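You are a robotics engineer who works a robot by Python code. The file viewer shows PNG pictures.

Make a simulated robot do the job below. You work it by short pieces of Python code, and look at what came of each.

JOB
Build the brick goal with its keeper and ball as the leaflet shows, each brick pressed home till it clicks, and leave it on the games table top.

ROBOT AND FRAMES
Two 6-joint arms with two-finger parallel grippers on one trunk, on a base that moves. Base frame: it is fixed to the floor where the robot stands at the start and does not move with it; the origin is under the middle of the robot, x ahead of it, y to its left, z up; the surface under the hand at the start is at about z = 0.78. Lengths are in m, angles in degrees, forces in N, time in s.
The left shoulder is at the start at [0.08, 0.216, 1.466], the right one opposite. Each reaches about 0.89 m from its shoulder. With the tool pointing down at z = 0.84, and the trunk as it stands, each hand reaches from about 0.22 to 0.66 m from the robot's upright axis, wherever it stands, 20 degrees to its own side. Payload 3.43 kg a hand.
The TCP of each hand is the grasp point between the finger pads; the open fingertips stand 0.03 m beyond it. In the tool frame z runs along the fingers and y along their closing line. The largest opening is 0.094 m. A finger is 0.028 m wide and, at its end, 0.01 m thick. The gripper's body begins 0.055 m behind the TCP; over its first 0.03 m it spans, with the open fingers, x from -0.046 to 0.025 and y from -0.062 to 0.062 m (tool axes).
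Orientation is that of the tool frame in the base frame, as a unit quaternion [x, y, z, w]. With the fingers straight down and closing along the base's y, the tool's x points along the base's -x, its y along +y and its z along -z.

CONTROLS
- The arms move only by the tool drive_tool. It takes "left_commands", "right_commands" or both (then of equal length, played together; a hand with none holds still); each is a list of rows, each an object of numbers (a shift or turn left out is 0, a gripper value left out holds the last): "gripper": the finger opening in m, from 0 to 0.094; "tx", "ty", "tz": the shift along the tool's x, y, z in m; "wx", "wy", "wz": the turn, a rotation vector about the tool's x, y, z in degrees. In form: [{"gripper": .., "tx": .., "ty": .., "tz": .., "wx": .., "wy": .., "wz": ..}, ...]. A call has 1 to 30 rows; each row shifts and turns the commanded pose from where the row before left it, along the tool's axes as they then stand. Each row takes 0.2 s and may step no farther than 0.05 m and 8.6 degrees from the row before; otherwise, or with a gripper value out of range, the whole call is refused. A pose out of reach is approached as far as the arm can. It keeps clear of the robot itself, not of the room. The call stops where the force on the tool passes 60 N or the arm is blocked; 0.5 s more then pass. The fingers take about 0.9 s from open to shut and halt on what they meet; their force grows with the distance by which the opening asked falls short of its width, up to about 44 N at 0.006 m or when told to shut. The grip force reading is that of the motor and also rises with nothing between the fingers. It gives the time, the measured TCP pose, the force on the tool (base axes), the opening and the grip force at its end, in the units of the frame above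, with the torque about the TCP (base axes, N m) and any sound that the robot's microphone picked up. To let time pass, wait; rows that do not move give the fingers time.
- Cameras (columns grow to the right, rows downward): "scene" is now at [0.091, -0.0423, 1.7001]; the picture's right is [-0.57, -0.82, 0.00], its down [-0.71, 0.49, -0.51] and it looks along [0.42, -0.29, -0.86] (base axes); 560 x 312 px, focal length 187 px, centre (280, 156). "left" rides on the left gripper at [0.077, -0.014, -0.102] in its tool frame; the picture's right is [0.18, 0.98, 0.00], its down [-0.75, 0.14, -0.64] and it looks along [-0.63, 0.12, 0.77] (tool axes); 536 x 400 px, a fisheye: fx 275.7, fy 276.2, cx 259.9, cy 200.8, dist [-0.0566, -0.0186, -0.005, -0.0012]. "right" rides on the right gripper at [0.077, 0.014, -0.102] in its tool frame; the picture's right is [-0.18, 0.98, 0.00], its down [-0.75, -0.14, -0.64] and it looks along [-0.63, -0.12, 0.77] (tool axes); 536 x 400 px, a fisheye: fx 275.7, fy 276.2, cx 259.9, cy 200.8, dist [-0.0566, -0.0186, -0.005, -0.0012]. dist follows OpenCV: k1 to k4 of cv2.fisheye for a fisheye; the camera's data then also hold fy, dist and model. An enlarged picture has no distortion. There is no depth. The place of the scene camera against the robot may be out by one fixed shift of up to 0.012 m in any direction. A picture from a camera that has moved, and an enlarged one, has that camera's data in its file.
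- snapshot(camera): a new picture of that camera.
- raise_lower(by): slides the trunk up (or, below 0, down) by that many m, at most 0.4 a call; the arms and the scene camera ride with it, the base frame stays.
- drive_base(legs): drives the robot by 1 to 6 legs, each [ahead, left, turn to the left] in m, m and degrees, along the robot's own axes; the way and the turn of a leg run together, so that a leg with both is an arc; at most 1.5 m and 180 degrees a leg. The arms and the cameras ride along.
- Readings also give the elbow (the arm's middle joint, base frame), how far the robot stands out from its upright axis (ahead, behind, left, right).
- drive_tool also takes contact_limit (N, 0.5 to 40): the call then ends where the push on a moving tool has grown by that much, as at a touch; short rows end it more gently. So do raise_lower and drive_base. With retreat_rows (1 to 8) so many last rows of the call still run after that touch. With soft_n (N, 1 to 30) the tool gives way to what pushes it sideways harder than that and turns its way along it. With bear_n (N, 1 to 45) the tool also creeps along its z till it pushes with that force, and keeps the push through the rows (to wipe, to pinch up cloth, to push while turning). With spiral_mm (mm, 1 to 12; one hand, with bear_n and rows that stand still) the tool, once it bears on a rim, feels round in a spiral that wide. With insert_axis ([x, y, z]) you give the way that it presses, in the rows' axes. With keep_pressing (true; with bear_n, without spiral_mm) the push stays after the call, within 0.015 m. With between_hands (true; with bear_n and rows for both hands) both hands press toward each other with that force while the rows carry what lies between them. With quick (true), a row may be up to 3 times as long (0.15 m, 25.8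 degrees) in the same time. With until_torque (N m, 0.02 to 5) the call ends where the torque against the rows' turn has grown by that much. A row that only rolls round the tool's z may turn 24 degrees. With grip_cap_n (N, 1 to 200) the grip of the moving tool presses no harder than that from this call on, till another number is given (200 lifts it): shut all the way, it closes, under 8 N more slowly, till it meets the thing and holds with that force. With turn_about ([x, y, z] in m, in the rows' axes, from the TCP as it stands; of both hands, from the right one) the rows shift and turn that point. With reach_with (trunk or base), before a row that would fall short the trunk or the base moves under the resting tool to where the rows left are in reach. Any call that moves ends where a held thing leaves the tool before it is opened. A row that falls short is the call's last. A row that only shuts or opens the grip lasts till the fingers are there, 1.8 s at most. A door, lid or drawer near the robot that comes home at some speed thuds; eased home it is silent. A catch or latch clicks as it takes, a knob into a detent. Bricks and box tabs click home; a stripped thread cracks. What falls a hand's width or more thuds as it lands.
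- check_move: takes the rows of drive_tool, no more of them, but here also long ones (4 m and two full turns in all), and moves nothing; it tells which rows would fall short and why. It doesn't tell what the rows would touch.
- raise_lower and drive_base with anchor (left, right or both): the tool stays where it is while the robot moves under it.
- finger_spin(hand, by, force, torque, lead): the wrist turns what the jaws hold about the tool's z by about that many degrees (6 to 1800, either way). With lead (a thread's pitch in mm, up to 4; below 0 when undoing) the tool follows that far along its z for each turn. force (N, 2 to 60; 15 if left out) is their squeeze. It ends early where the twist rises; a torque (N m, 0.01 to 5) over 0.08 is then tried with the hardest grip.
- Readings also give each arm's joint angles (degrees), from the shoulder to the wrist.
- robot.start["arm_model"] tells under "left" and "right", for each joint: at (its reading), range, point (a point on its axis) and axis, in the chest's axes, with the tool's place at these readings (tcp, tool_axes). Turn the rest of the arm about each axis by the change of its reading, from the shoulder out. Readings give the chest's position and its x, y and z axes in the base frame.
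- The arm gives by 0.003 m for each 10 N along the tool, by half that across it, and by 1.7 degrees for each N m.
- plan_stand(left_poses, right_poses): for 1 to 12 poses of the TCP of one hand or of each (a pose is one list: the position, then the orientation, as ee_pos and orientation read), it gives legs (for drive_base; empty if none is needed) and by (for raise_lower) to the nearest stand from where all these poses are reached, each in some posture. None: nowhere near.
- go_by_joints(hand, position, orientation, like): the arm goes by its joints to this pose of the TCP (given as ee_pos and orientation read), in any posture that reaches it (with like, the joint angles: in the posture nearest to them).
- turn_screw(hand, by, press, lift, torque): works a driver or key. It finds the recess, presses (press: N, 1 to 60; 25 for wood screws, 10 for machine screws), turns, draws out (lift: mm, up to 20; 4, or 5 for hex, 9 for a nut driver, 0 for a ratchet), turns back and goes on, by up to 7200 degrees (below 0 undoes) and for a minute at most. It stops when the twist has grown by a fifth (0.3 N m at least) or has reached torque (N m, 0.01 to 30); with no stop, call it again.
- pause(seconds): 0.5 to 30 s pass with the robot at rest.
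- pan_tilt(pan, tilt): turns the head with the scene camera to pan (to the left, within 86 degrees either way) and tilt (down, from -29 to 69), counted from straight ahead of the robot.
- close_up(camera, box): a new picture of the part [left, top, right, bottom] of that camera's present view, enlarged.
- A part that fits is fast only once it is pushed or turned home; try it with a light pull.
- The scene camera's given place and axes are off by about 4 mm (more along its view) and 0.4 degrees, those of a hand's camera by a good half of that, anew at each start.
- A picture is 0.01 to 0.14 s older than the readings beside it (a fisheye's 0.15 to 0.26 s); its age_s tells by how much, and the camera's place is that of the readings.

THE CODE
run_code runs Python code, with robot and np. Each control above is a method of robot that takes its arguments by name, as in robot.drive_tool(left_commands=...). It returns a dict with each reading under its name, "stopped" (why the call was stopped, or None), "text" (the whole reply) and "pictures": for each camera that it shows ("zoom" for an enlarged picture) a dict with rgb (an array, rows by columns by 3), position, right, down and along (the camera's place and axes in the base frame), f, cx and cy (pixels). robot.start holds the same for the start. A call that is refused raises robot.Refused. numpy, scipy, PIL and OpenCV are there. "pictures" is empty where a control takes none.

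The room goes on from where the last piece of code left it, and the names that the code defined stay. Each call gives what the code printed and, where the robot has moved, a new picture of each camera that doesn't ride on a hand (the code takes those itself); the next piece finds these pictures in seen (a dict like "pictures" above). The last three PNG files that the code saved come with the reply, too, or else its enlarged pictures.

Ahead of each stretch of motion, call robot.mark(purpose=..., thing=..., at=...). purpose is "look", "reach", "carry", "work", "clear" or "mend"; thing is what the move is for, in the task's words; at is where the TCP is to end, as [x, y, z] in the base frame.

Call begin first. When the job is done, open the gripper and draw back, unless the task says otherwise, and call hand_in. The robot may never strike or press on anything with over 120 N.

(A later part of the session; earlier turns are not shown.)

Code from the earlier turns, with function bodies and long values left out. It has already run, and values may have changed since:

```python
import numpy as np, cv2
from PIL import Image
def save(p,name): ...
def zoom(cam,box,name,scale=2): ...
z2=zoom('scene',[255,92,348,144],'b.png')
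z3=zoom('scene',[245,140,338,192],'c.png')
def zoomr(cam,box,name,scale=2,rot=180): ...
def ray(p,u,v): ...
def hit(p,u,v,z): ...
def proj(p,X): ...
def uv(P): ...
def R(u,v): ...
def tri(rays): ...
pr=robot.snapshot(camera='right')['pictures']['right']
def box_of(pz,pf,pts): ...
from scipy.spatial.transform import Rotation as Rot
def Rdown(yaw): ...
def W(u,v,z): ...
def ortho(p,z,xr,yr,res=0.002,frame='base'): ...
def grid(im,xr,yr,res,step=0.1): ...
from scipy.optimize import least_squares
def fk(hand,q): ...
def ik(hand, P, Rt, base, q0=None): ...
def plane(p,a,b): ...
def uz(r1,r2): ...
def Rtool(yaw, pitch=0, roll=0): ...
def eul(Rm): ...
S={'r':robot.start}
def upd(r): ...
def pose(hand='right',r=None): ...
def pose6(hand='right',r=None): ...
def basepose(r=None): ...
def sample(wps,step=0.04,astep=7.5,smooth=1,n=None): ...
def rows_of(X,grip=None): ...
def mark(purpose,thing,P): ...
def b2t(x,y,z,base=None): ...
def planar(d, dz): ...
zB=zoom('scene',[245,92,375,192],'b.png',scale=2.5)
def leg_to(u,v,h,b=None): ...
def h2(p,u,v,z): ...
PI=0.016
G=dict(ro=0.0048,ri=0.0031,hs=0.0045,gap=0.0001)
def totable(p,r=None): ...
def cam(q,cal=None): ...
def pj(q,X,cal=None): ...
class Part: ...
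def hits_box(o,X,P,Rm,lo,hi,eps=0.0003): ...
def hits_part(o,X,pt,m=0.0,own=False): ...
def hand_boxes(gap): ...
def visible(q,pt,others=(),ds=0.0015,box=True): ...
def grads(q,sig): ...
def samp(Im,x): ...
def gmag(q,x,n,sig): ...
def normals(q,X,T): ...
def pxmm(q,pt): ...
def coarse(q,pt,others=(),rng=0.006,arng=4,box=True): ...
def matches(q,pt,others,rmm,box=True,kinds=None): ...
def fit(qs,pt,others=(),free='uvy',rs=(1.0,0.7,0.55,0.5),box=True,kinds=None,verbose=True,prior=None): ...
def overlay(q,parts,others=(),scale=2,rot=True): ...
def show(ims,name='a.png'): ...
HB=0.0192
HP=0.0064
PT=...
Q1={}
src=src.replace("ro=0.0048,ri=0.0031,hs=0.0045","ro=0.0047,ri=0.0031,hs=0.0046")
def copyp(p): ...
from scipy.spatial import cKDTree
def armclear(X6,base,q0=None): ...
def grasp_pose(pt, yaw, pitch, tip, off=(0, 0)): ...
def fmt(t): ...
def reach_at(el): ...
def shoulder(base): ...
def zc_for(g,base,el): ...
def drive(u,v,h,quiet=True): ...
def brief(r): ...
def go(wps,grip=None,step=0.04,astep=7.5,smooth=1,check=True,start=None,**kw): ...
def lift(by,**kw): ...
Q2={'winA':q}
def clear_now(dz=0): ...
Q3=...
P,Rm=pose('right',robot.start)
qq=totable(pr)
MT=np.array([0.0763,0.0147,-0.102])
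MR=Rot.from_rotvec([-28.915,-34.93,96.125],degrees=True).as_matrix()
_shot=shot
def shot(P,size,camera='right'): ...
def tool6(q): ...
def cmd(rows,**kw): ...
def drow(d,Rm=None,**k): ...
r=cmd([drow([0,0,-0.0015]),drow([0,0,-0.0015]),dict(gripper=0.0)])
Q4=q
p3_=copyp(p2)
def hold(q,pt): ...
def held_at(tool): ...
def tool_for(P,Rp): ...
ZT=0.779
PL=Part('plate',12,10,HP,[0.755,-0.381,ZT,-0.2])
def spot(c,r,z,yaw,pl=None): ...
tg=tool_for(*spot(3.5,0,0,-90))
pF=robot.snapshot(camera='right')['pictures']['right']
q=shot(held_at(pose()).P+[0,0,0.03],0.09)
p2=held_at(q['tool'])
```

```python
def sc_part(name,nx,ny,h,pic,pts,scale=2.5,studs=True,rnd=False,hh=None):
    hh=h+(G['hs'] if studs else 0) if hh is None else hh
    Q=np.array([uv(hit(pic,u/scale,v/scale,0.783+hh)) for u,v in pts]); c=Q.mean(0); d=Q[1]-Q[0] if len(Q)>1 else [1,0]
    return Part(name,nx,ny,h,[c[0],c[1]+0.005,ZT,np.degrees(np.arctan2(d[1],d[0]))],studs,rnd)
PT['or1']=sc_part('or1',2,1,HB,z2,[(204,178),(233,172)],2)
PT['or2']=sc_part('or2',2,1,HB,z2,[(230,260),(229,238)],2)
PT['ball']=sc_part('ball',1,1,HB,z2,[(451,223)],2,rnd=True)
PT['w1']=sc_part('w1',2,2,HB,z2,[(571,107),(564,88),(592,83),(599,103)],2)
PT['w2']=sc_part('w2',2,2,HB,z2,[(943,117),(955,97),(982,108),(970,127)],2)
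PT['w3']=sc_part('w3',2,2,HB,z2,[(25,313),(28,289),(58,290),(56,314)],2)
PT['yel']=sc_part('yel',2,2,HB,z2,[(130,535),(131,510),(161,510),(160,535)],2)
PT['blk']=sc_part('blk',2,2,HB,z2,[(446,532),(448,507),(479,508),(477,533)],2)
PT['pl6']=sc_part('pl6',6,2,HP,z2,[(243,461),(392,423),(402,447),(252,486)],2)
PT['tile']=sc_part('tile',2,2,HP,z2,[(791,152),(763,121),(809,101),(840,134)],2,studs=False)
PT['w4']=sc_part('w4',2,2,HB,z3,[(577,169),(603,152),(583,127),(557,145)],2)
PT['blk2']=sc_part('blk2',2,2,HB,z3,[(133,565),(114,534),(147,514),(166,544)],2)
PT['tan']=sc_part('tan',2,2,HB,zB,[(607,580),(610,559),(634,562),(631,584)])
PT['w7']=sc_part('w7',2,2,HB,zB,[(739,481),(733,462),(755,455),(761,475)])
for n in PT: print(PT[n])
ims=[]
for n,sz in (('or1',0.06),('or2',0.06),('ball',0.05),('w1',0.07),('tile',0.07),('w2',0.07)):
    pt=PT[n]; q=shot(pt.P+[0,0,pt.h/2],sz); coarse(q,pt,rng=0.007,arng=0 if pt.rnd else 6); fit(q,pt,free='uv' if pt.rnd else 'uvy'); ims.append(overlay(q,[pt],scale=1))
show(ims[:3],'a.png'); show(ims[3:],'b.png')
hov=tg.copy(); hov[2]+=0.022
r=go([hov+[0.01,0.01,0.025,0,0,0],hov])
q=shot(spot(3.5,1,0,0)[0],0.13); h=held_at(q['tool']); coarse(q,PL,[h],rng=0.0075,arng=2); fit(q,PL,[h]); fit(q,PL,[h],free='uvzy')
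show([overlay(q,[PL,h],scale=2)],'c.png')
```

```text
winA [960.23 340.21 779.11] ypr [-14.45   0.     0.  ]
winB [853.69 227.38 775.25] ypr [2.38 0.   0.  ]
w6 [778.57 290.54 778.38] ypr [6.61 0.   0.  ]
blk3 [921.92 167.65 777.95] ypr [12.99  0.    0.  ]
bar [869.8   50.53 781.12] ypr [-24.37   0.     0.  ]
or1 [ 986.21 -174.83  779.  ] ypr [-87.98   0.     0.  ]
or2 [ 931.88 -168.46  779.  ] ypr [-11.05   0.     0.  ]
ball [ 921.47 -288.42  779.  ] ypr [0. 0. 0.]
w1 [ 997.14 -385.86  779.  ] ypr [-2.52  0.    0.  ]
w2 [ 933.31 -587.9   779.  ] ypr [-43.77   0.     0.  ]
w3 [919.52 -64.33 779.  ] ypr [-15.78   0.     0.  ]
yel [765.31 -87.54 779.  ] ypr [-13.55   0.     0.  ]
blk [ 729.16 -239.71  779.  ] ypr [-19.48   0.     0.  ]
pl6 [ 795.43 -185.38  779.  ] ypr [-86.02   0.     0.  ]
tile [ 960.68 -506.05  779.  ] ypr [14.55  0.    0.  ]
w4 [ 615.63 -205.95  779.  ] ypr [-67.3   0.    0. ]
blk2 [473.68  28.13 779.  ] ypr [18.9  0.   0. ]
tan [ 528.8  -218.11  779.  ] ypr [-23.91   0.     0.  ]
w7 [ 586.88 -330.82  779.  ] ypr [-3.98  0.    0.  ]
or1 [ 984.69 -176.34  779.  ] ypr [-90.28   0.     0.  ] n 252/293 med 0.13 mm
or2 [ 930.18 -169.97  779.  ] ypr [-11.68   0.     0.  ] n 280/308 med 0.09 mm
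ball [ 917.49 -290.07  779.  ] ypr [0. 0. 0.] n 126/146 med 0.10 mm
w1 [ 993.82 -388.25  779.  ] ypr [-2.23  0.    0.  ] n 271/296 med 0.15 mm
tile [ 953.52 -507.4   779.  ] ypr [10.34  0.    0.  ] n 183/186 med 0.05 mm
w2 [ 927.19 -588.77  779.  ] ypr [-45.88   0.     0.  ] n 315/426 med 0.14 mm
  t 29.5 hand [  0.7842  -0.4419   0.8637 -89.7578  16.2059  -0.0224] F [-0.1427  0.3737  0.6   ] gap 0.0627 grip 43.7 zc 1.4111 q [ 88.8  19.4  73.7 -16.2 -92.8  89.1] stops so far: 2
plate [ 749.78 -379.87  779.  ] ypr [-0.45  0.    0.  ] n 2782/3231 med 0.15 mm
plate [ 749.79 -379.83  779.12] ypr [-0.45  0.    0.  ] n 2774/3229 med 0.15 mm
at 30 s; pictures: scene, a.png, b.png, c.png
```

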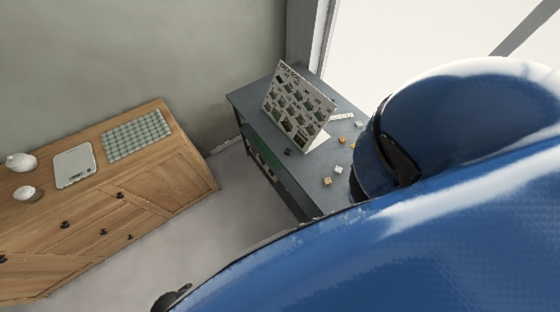

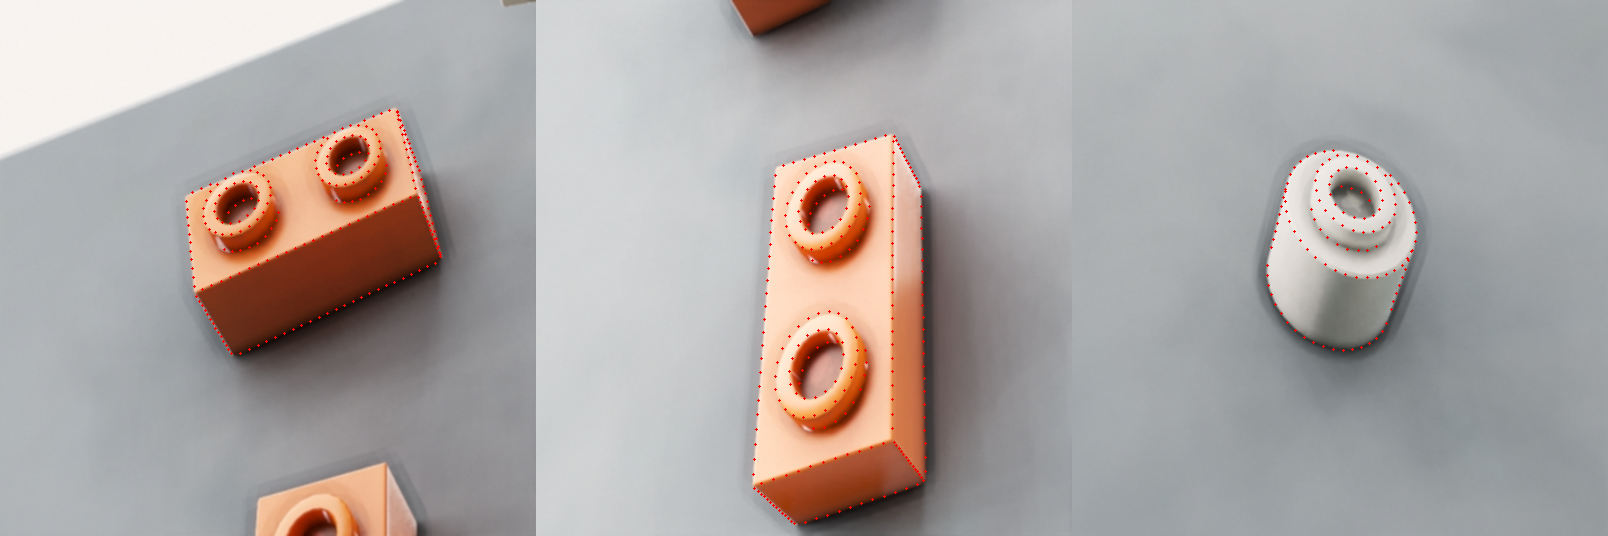

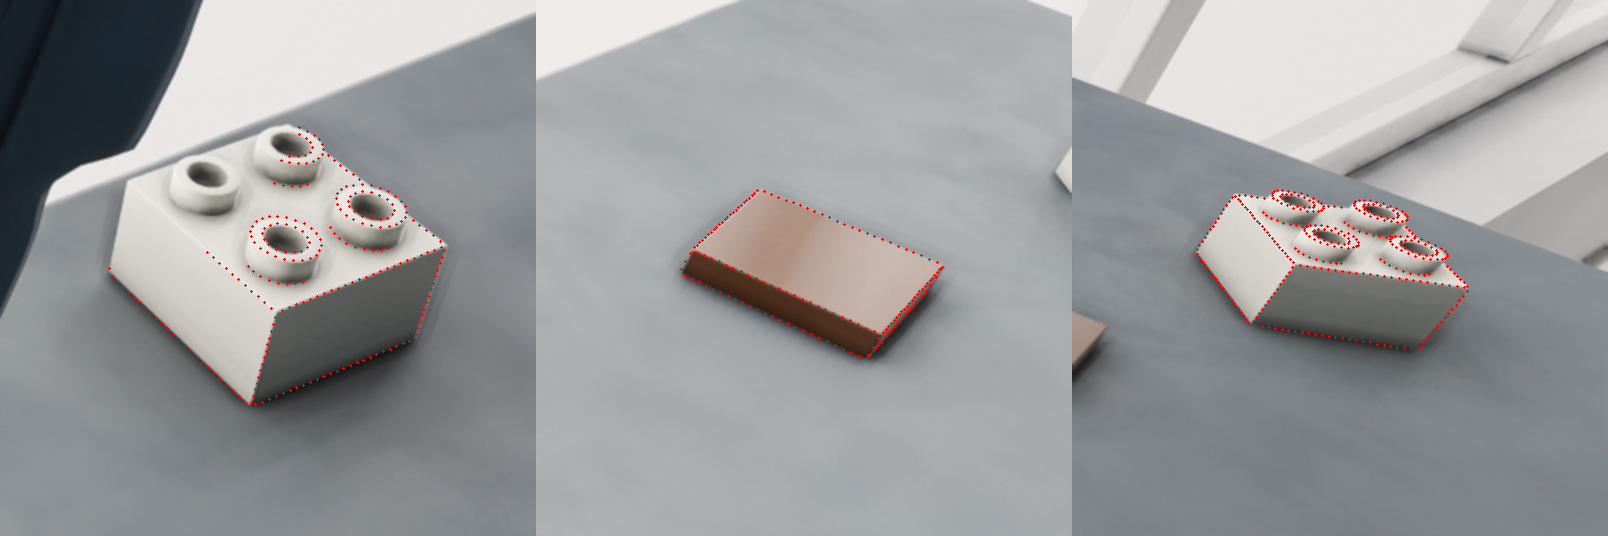

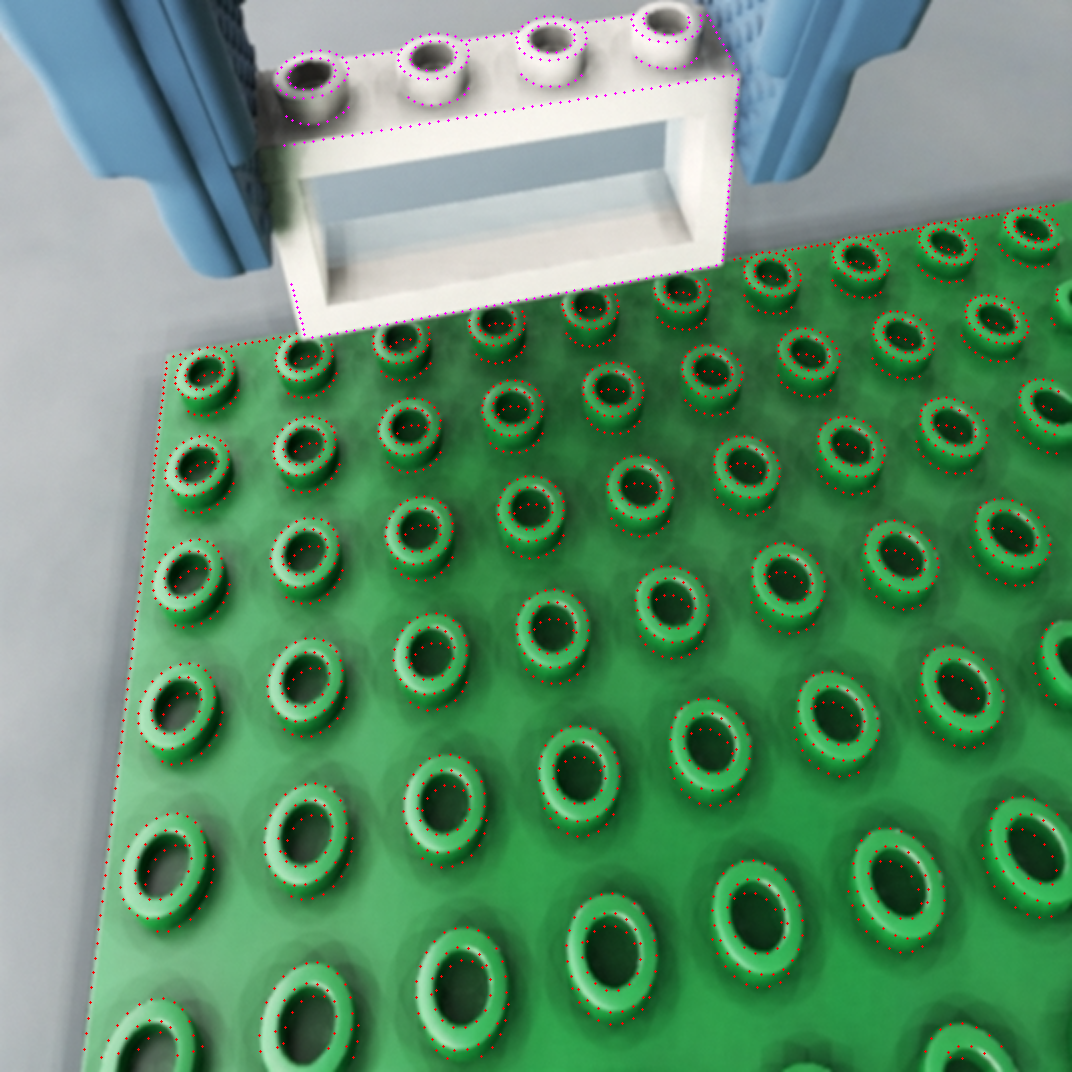

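```python
def resid_by_kind(Ms):
    out={}
    for m in Ms:
        pt=m['pt']; r=((m['x']-pj(m['q'],m['Xl']@pt.R.T+pt.P))*m['n']).sum(1)/m['k']
        for k in np.unique(m['K']): out.setdefault(int(k),[]).extend(r[m['K']==k])
    return {k:(round(float(np.median(v)),3),round(float(np.std(v)),2),len(v)) for k,v in out.items()}
qs=[q,shot(spot(3.5,0.5,0.01,0)[0],0.08),shot(spot(8.5,1,0,0)[0],0.08),shot(spot(2,4,0,0)[0],0.08),shot(spot(8,4,0,0)[0],0.08)]
p6=copyp(PL); Ms=fit(qs,p6,[h],free='uvzrpy'); print(resid_by_kind(Ms))
for kinds in ([3,4],[4],[3],[5]):
    p6=copyp(PL); fit(qs,p6,[h],free='uvzrpy',kinds=kinds,rs=(0.7,0.6,0.6))
qh=shot(h.P+[0,0,0.025],0.08)
for kinds,fr in ((None,'uvzy'),(None,'uvzrpy'),([3,4],'uvzy'),([4],'uvzy'),([0,1,2],'uvzy')):
    hh=copyp(h); Ms=fit(qh,hh,free=fr,kinds=kinds); 
hh=copyp(h); Ms=fit(qh,hh,free='uvzy'); print(resid_by_kind(Ms)); print(h); print(spot(3.5,0,0,-90)[0])
show([overlay(qh,[hh,PL],scale=2)],'c.png')
```

```text
plate [ 749.81 -379.84  778.87] ypr [-0.44 -0.17 -0.07] n 10038/11971 med 0.16 mm
{0: (0.023, 0.27, 398), 3: (-0.015, 0.14, 4788), 4: (-0.286, 0.16, 3378), 5: (-0.065, 0.28, 1172), 6: (0.2, 0.34, 302)}
plate [ 749.79 -379.86  778.78] ypr [-0.44 -0.16 -0.06] n 8111/8604 med 0.15 mm
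plate [ 749.56 -379.86  779.17] ypr [-0.44 -0.13 -0.01] n 2888/3412 med 0.21 mm
plate [ 749.8  -379.85  778.8 ] ypr [-0.45 -0.13 -0.06] n 4731/5182 med 0.06 mm
plate [ 749.53 -379.79  779.38] ypr [-0.23 -0.67  0.16] n 1054/1967 med 0.11 mm
winA [ 786.77 -448.82  808.55] ypr [-89.97  -0.2   -0.02] n 373/432 med 0.14 mm
winA [ 786.7  -449.01  808.22] ypr [-89.8    0.17   0.18] n 369/434 med 0.11 mm
winA [ 786.69 -448.98  808.02] ypr [-90.36  -0.2   -0.02] n 171/189 med 0.10 mm
winA [ 786.5  -448.52  808.51] ypr [-90.14  -0.2   -0.02] n 65/76 med 0.10 mm
winA [ 786.9  -448.48  809.02] ypr [-90.    -0.2   -0.02] n 196/201 med 0.05 mm
winA [ 786.77 -448.82  808.55] ypr [-89.97  -0.2   -0.02] n 373/432 med 0.14 mm
{0: (0.162, 0.13, 90), 1: (-0.004, 0.05, 60), 2: (-0.007, 0.09, 49), 3: (-0.251, 0.24, 84), 4: (-0.212, 0.22, 62), 5: (-0.207, 0.17, 28)}
winA [ 786.45 -449.66  807.71] ypr [-90.04  -0.2   -0.02]
[ 0.7812 -0.4521  0.7855]
at 30 s; pictures: c.png
```

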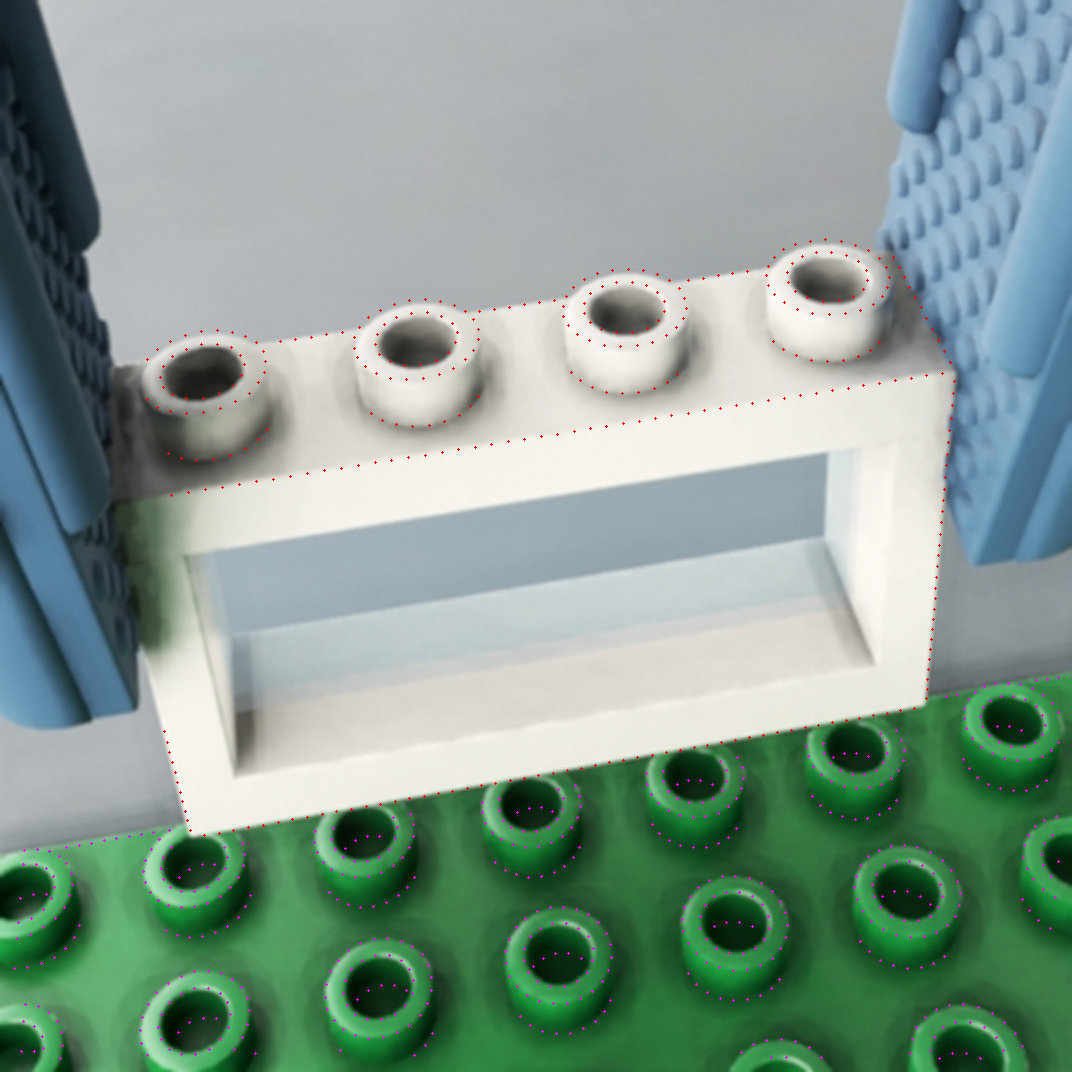

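```python
def geo_fit(items,iters=3):
    # items: list of (qs, part, others)
    for it in range(iters):
        MM=[fit(qs_,pt,ot,free='uvzy',verbose=False,rs=(0.6,0.5)) for qs_,pt,ot in items]
        def deriv(m):
            pt=m['pt']; Xl=m['Xl']; K=m['K']; D=np.zeros((len(K),4,3)); sc=pt.sc()
            st=K>=3
            if st.any():
                c=sc[cKDTree(sc).query(Xl[st,:2])[1]]; e=Xl[st,:2]-c; e/=np.linalg.norm(e,axis=1,keepdims=True); E=np.zeros((len(K),3)); E[st,:2]=e
                D[:,0]=E*np.isin(K,[3,5])[:,None]; D[:,1]=E*np.isin(K,[4,6])[:,None]; D[np.isin(K,[3,4]),2,2]=1
            a,b=pt.half; bx=K<3
            D[:,3,0]=-np.sign(Xl[:,0])*(np.abs(np.abs(Xl[:,0])-a)<1e-6)*bx; D[:,3,1]=-np.sign(Xl[:,1])*(np.abs(np.abs(Xl[:,1])-b)<1e-6)*bx
            return D
        for Ms in MM:
            for m in Ms: m['D']=deriv(m); m['w']=m['w']*(m['K']!=6)*(0.4 if m['pt'].nx==12 and m['pt'].ny==10 else 1)
        def res(x):
            out=[]
            for i,Ms in enumerate(MM):
                d=x[4+4*i:8+4*i]; pt=items[i][1]; Rm=Rot.from_euler('z',d[3],degrees=True).as_matrix()@pt.R
                for m in Ms:
                    Xl=m['Xl']+np.einsum('k,nkj->nj',x[:4]/1000,m['D']); out.append(((pj(m['q'],Xl@Rm.T+pt.P+d[:3]/1000)-m['x'])*m['n']).sum(1)/m['k']*m['w'])
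            return np.concatenate(out)
        s=least_squares(res,np.zeros(4+4*len(MM)),loss='cauchy',f_scale=0.12)
        for k,n in enumerate(('ro','ri','hs','gap')): G[n]+=s.x[k]/1000
        for i,(a,pt,b) in enumerate(items): pt.P=pt.P+s.x[4+4*i:7+4*i]/1000
        print({k:round(v*1000,3) for k,v in G.items()},np.median(np.abs(s.fun)))
items=[([Q2['winA']],copyp(PT['winA']),()),([Q4],copyp(S['held']),()),([qh],hh,()),(qs[:3],copyp(PL),[hh]),([Q1['blk3']],copyp(PT['blk3']),()),([Q1['w6']],copyp(PT['w6']),()),([Q1['winB']],copyp(PT['winB']),())]
geo_fit(items)
for a,pt,b in items: Ms=fit(a,pt,b,free='uvzy'); print('   ',resid_by_kind(Ms))
```

```text
{'ro': np.float64(4.692), 'ri': np.float64(2.829), 'hs': np.float64(4.188), 'gap': np.float64(0.195)} 0.030539762178358618
{'ro': np.float64(4.688), 'ri': np.float64(2.819), 'hs': np.float64(4.125), 'gap': np.float64(0.205)} 0.030570332579112028
{'ro': np.float64(4.687), 'ri': np.float64(2.819), 'hs': np.float64(4.121), 'gap': np.float64(0.205)} 0.030886617541284907
winA [960.13 340.15 779.31] ypr [-14.47   0.     0.  ] n 477/530 med 0.07 mm
    {0: (-0.012, 0.08, 148), 1: (0.097, 0.06, 60), 2: (-0.111, 0.21, 69), 3: (-0.032, 0.12, 104), 4: (0.023, 0.07, 68), 5: (0.222, 0.11, 28)}
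winA [961.18 340.39 778.7 ] ypr [-14.83   0.     0.  ] n 394/426 med 0.08 mm
    {0: (-0.092, 0.11, 90), 1: (0.063, 0.05, 59), 2: (-0.051, 0.23, 41), 3: (0.027, 0.13, 111), 4: (0.009, 0.09, 68), 5: (0.174, 0.15, 25)}
winA [ 786.79 -448.62  808.84] ypr [-90.05  -0.2   -0.02] n 386/425 med 0.06 mm
    {0: (0.087, 0.13, 89), 1: (-0.023, 0.06, 60), 2: (-0.062, 0.06, 49), 3: (-0.042, 0.14, 94), 4: (0.019, 0.09, 66), 5: (-0.129, 0.14, 28)}
plate [ 749.81 -379.84  779.37] ypr [-0.49  0.    0.  ] n 5144/6161 med 0.06 mm
    {0: (-0.078, 0.15, 237), 3: (-0.004, 0.1, 2534), 4: (-0.019, 0.08, 1644), 5: (0.024, 0.16, 593), 6: (0.279, 0.25, 136)}
blk3 [923.53 168.1  774.77] ypr [12.85  0.    0.  ] n 413/475 med 0.14 mm
    {0: (0.019, 0.25, 109), 1: (0.187, 0.2, 53), 2: (-0.018, 0.09, 51), 3: (-0.058, 0.21, 106), 4: (0.153, 0.11, 52), 5: (0.211, 0.19, 21), 6: (-0.137, 0.12, 21)}
w6 [778.62 289.31 781.02] ypr [6.56 0.   0.  ] n 358/426 med 0.06 mm
    {0: (0.018, 0.07, 115), 1: (-0.302, 0.03, 29), 2: (-0.01, 0.08, 33), 3: (-0.013, 0.15, 82), 4: (-0.01, 0.09, 63), 5: (-0.159, 0.2, 26), 6: (0.184, 0.23, 10)}
winB [853.11 226.54 778.35] ypr [2.31 0.   0.  ] n 480/580 med 0.07 mm
    {0: (0.01, 0.11, 139), 1: (0.036, 0.13, 27), 2: (-0.041, 0.09, 105), 3: (0.053, 0.24, 101), 4: (-0.01, 0.1, 68), 5: (0.172, 0.14, 29), 6: (0.165, 0.18, 11)}
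at 30 s; pictures: none, as the robot has not moved
```

```python
G.update(ro=0.00469,ri=0.00282,hs=0.00412,gap=0.0002)
src=src.replace("if sh<1.5*G['ri']:","if False:").replace("ro=0.0047,ri=0.0031,hs=0.0046,gap=0.0001","ro=0.00469,ri=0.00282,hs=0.00412,gap=0.0002")
_ns={}; 
i0=src.index('class Part'); i1=src.index('def hits_box'); exec(src[i0:i1])
for n in PT: PT[n]=copyp(PT[n])
PL=copyp(items[3][1]); S['held']=copyp(S['held'])
ZT=0.7793
BUILT=[]   # (part, c, r, z, yaw)
def built(pl=None):
    out=[]
    for pt,c,r_,z,yaw in BUILT:
        p=copyp(pt); p.P,p.R=spot(c,r_,z,yaw,pl); out.append(p)
    return out
def fit_model(qs,extra=(),free='uvzy',rs=(1.2,0.8,0.55,0.5),wplate=1.0):
    # plate and everything on it as one rigid body
    ix=['uvzrpy'.index(c) for c in free]
    for rmm in rs:
        ps=[PL]+built(); Ms=[]
        for p in ps:
            for q_ in qs:
                m=matches(q_,p,ps+list(extra),rmm)
                if m and len(m['K']): m['X']=m['Xl']@p.R.T+p.P; m['w']=m['w']*(wplate if p is PL else 1); Ms.append(m)
        c0=np.vstack([m['X'] for m in Ms]).mean(0)
        def tf(x):
            d=np.zeros(6); d[ix]=x; return Rot.from_rotvec(np.radians(d[3:])).as_matrix(),d[:3]/1000
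        def res(x):
            Rm,t=tf(x); return np.concatenate([((pj(m['q'],(m['X']-c0)@Rm.T+c0+t)-m['x'])*m['n']).sum(1)/m['k']*m['w'] for m in Ms])
        s=least_squares(res,np.zeros(len(ix)),loss='cauchy',f_scale=0.15); Rm,t=tf(s.x); PL.P=Rm@(PL.P-c0)+c0+t; PL.R=Rm@PL.R
    print(PL,'n %d/%d med %.2f'%(len(s.fun),sum(m['tot'] for m in Ms),np.median(np.abs(s.fun))))
def look(tgt,size=0.08,rng=0.003,hfree='uvzy',name='a.png',hsize=None):
    P,Rp=spot(*tgt); h=held_at(pose())
    qh=shot(h.P+[0,0,h.h*0.6],hsize or size); h=held_at(qh['tool'])
    o=cam(qh)[0]; back=np.r_[(o-P)[:2],0]; back/=np.linalg.norm(back)
    qp=shot(np.r_[P[:2],PL.P[2]+PL.h]+back*0.045,0.11)
    if rng: coarse(qp,PL,[h]+built(),rng=rng,arng=0.6)
    fit_model([qp,qh],[h]); fit(qh,h,built(),free=hfree); hold(qh,h)
    P,Rp=spot(*tgt); e=h.P-P; a=Rot.from_matrix(h.R@Rp.T).as_rotvec(degrees=True)
    print('OFFSET mm',np.round(e*1000,2),'deg',np.round(a,2))
    show([overlay(qh,[h]+built()+[PL],scale=1.5),overlay(qp,[h]+built()+[PL],scale=1.5)],name)
    S['q']=qh; return e,a
def settle(tgt,above,step=0.012,**kw):
    P,Rp=spot(*tgt); return go([tool_for(P+[0,0,above],Rp)],start=tool6(S['q']),step=step,**kw)
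hold(qh,hh); S['q']=qh; tgt=(3.5,0,0,-90)
settle(tgt,0.0056)
e,a=look(tgt)
```

```text
held in tool [ 7.91  2.52 55.22]
  t 30.8 hand [  0.7785  -0.4479   0.8466 -90.2785  15.9126   0.2478] F [-0.1376 -0.4807  0.6   ] gap 0.0627 grip 44.0 zc 1.4111 q [ 89.5  18.5  72.  -15.8 -90.2  89.6] stops so far: 2
plate [ 749.88 -380.86  778.91] ypr [-0.41  0.    0.  ] n 2948/3349 med 0.06
winA [ 780.39 -454.35  791.24] ypr [-90.53   0.19   0.11] n 395/426 med 0.07 mm
held in tool [ 7.94  2.47 55.34]
OFFSET mm [-0.97 -1.26  5.94] deg [ 0.19 -0.11 -0.12]
at 31 s; pictures: scene, a.png
```

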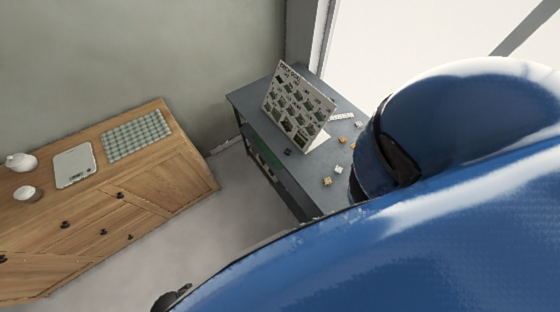

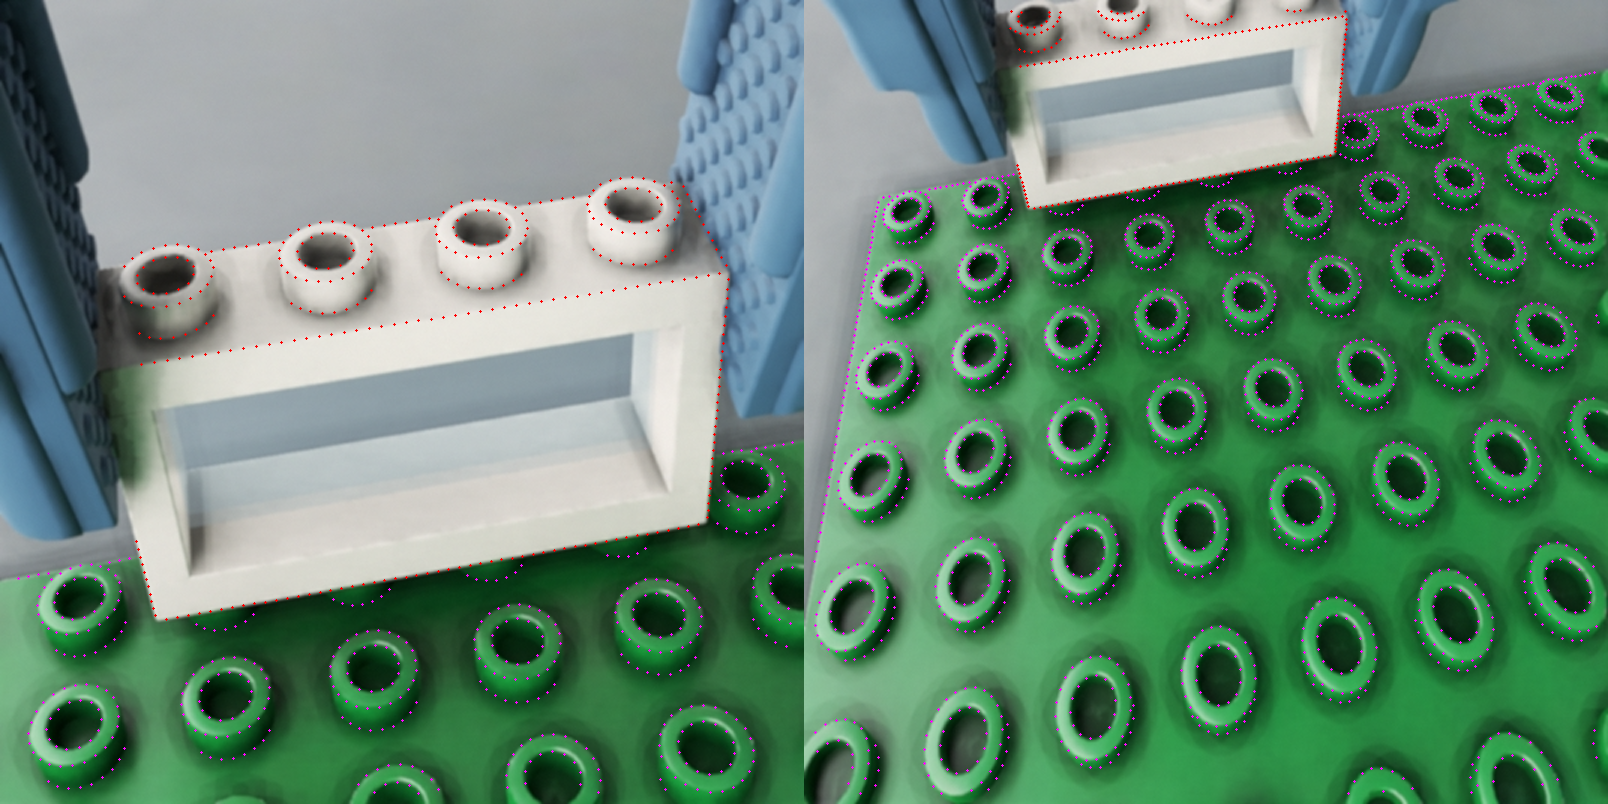

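```python
settle(tgt,0.0048)
e,a=look(tgt)
```

```text
t 31.4 hand [  0.7806  -0.4465   0.8437 -90.2368  16.1293  -0.0497] F [ 0.0526  0.9835 -0.1   ] gap 0.0627 grip 43.9 zc 1.4111 q [ 89.3  19.1  70.9 -16.3 -90.   89.9] stops so far: 2
plate [ 751.53 -379.68  779.13] ypr [-0.28  0.    0.  ] n 2960/3363 med 0.08
winA [ 783.22 -453.57  791.17] ypr [-90.46  -0.17  -0.17] n 386/425 med 0.06 mm
held in tool [ 7.95  2.52 55.26]
OFFSET mm [ 0.05 -1.72  5.64] deg [-0.17  0.17 -0.18]
at 31 s; pictures: scene, a.png
```

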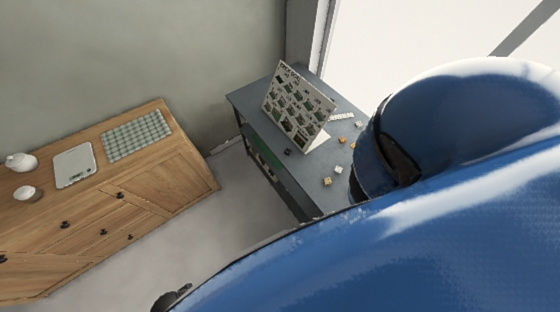

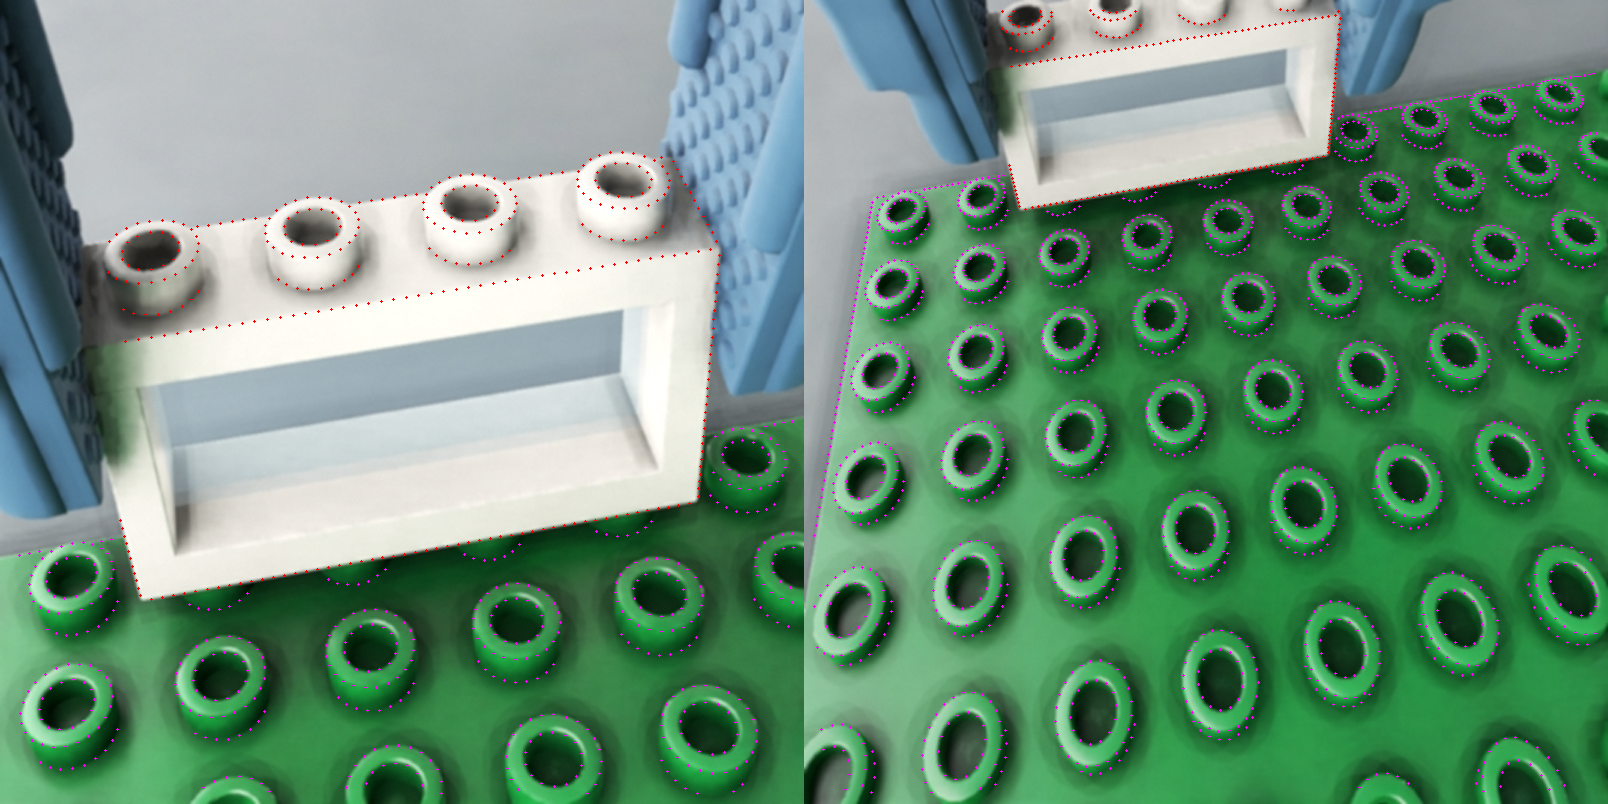

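```python
r=upd(robot.pause(seconds=0.5)); brief(r)
e,a=look(tgt); print(S['q']['age_s'],tool6(S['q']))
```

```text
t 31.9 hand [  0.7805  -0.4464   0.8439 -90.2462  16.0357   0.017 ] F [-1.014  -0.7083  0.    ] gap 0.0627 grip 44.2 zc 1.4111 q [ 89.3  19.   70.9 -16.2 -90.   89.9] stops so far: 2
plate [ 750.74 -380.08  780.38] ypr [-0.36  0.    0.  ] n 2952/3355 med 0.05
winA [ 783.08 -453.47  791.3 ] ypr [-90.45  -0.14  -0.14] n 390/425 med 0.07 mm
held in tool [ 7.95  2.52 55.26]
OFFSET mm [ 0.79 -1.19  4.53] deg [-0.14  0.15 -0.09]
0.202 [  0.7807  -0.4457   0.8466 -89.974   16.2126  -0.1161]
at 32 s; pictures: scene, a.png
```

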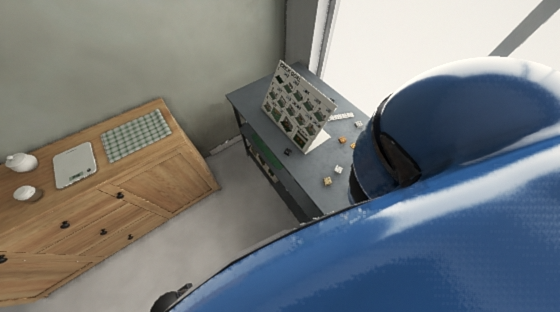

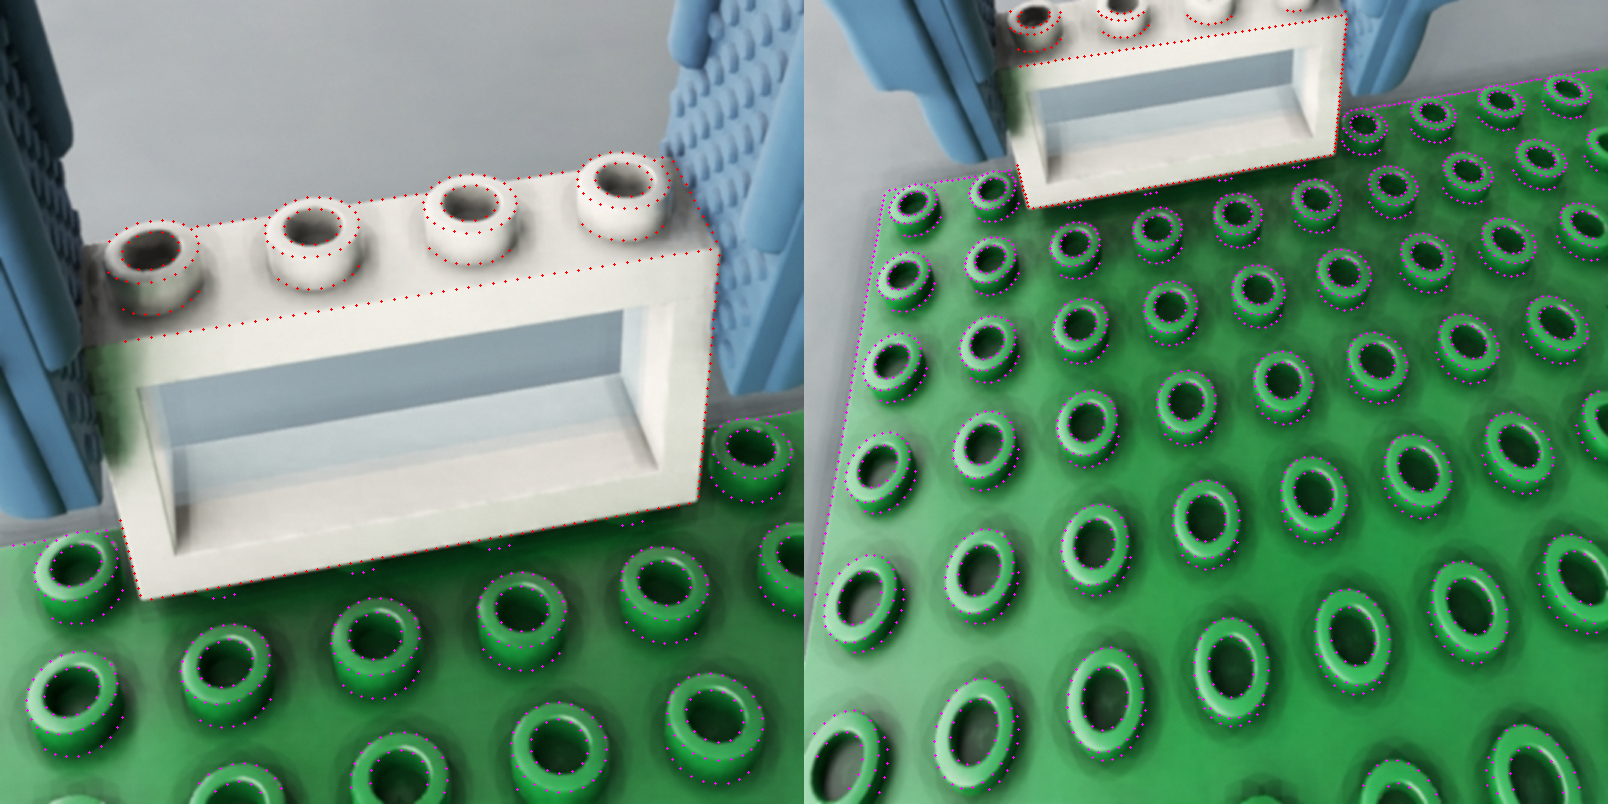

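```python
def go(wps,grip=None,step=0.04,astep=7.5,smooth=1,check=True,start=None,rest=0,tail=(),**kw):
    X=sample([pose6() if start is None else start]+list(wps),step,astep,smooth); rows=rows_of(X,grip)+[dict(tx=0.0)]*rest+list(tail)
    n=int(np.ceil(len(rows)/30)); m=int(np.ceil(len(rows)/n))
    for k in range(0,len(rows),m):
        if check:
            t=robot.check_move(right_commands=rows[k:k+m])['text']
            if 'every row is in reach' not in t: raise RuntimeError(t)
        r=upd(robot.drive_tool(right_commands=rows[k:k+m],**kw)); brief(r)
        if r['stopped']: break
    return r
def nudge(d,rest=2):
    Rm=S['q']['tool'][1]; return cmd([drow(d,Rm)]+[dict(tx=0.0)]*rest)
nudge([-e[0],-e[1],0],3)
e,a=look(tgt)
```

```text
t 32.8 hand [  0.7785  -0.4462   0.8439 -90.2368  16.1293  -0.0497] F [-0.7117 -0.3788 -0.4   ] gap 0.0627 grip 44.2 zc 1.4111 q [ 89.2  18.8  71.3 -16.2 -90.1  90. ] stops so far: 2
plate [ 751.06 -379.9   780.1 ] ypr [-0.43  0.    0.  ] n 2949/3302 med 0.06
winA [ 781.53 -452.14  790.66] ypr [-90.53  -0.26  -0.15] n 395/426 med 0.07 mm
held in tool [ 7.93  2.47 55.33]
OFFSET mm [-1.   -0.01  4.16] deg [-0.26  0.15 -0.11]
at 33 s; pictures: scene, a.png
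```

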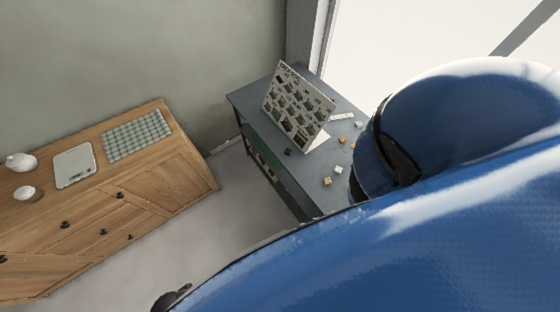

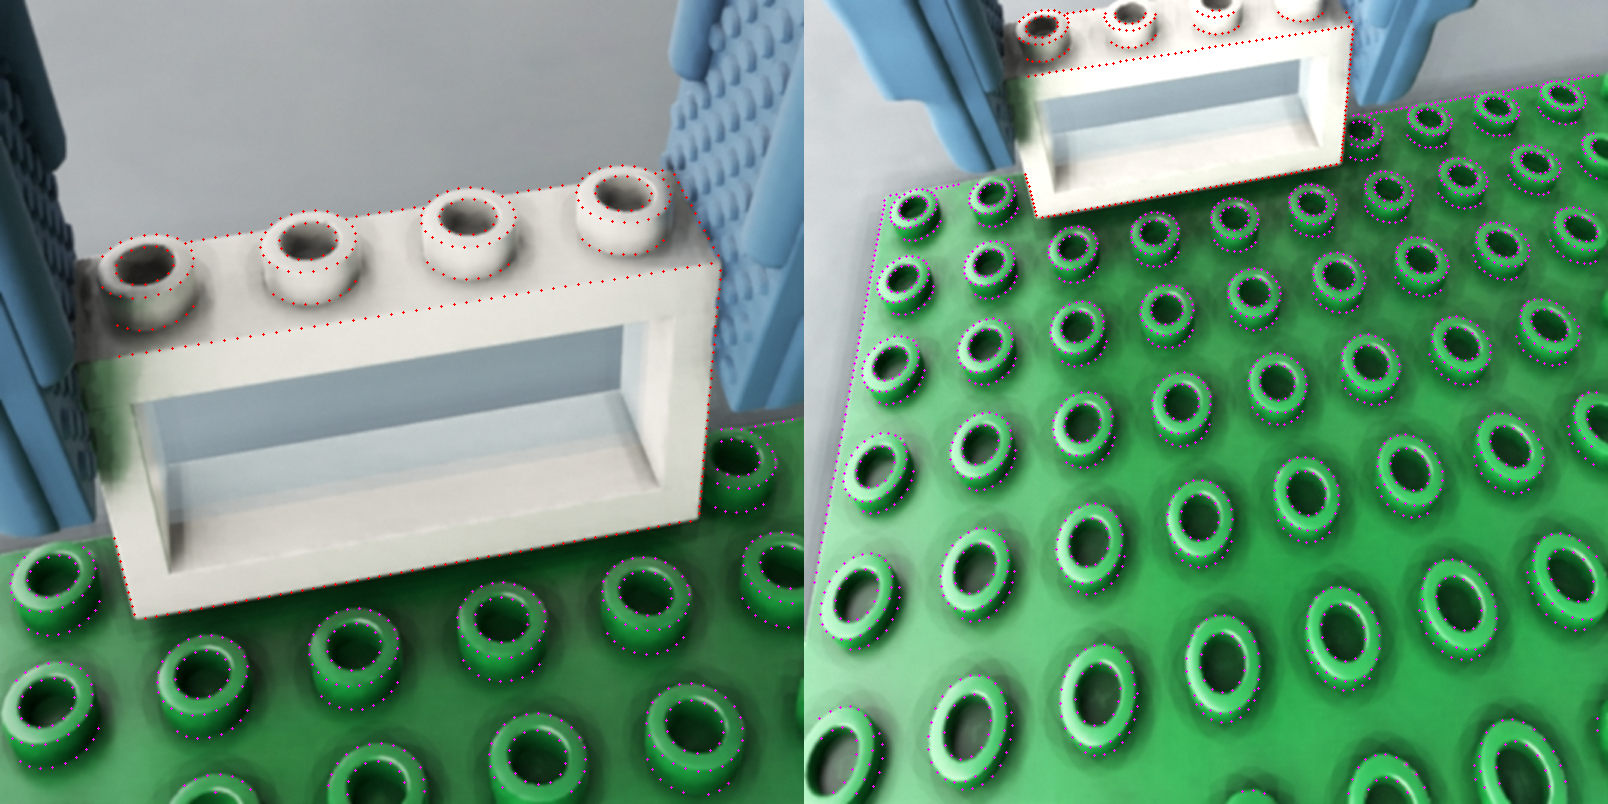

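```python
def down_axis(): return [float(x) for x in S['q']['tool'][1].T@np.array([0,0,-1.])]
mark('work','window brick',tool_for(*spot(*tgt)))
Rm=S['q']['tool'][1]
try:
    r=cmd([drow([0.0005,0,0],Rm)]+[dict(tx=0.0)]*6,bear_n=20,insert_axis=down_axis())
    print(r['text'])
    e,a=look(tgt)
except robot.Refused as ex: print('refused',ex)
```

```text
t 34.4 hand [  0.7798  -0.446    0.8414 -90.1786  16.458    0.0019] F [-4.2855  0.2903 20.6   ] gap 0.0627 grip 43.7 zc 1.4102 q [ 89.   19.6  68.8 -16.5 -88.8  90.6] heard: click stops so far: 2
time: 34.4
left_ee_pos: [-0.2355, -0.2183, 0.8638]
left_orientation: [-0.56, 0.829, -0.002, 0.002]
left_contact_force: [-0.4, -0.8, 0.0]
left_mean force: [-0.06, -0.03, -0.13]
left_torque: [0.01, -0.01, 0.0]
left_finger_gap: 0.0942
left_gripper_force: 0.1
left_joint angles: [12.8, -43.4, 0.0, 130.7, 0.0, -87.2, -12.8]
left_elbow: [-0.2824, -0.527, 1.1219]
right_ee_pos: [0.5694, -0.6948, 0.8414]
right_orientation: [0.816, 0.56, -0.118, 0.081]
right_contact_force: [-3.9, 1.8, 20.6]
right_mean force: [-2.65, 0.88, 16.03]
right_torque: [0.05, 0.32, -0.01]
right_finger_gap: 0.0627
right_gripper_force: 43.7
right_joint angles: [89.0, 19.6, 0.0, 68.8, -16.5, -88.8, 90.6]
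right_elbow: [0.2979, -0.5289, 1.0797]
right joints allow a turn about the tool's z of: [80.0, -260.0]
trunk travel left (down, up): [-0.742, 0.098]
robot x, y, heading: [-0.0828, -0.4655, 68.2]
stands out: [0.305, 0.406, 0.354, 0.735]
chest position: [-0.0819, -0.4647, 1.4102]
chest axes: [[0.3731, 0.9278, 0.0001], [-0.9278, 0.3731, -0.0029], [-0.0028, 0.001, 1.0]]
head pan, tilt: [-34.8, 59.5]
heard: click
stops so far: 2
plate [ 749.62 -379.69  779.54] ypr [-0.44  0.    0.  ] n 2939/3271 med 0.06
winA [ 780.85 -452.43  785.65] ypr [-90.66  -0.37  -0.19] n 388/426 med 0.07 mm
held in tool [ 7.79  2.42 55.51]
OFFSET mm [-0.21 -0.49 -0.29] deg [-0.37  0.2  -0.22]
at 34 s; pictures: scene, a.png
```

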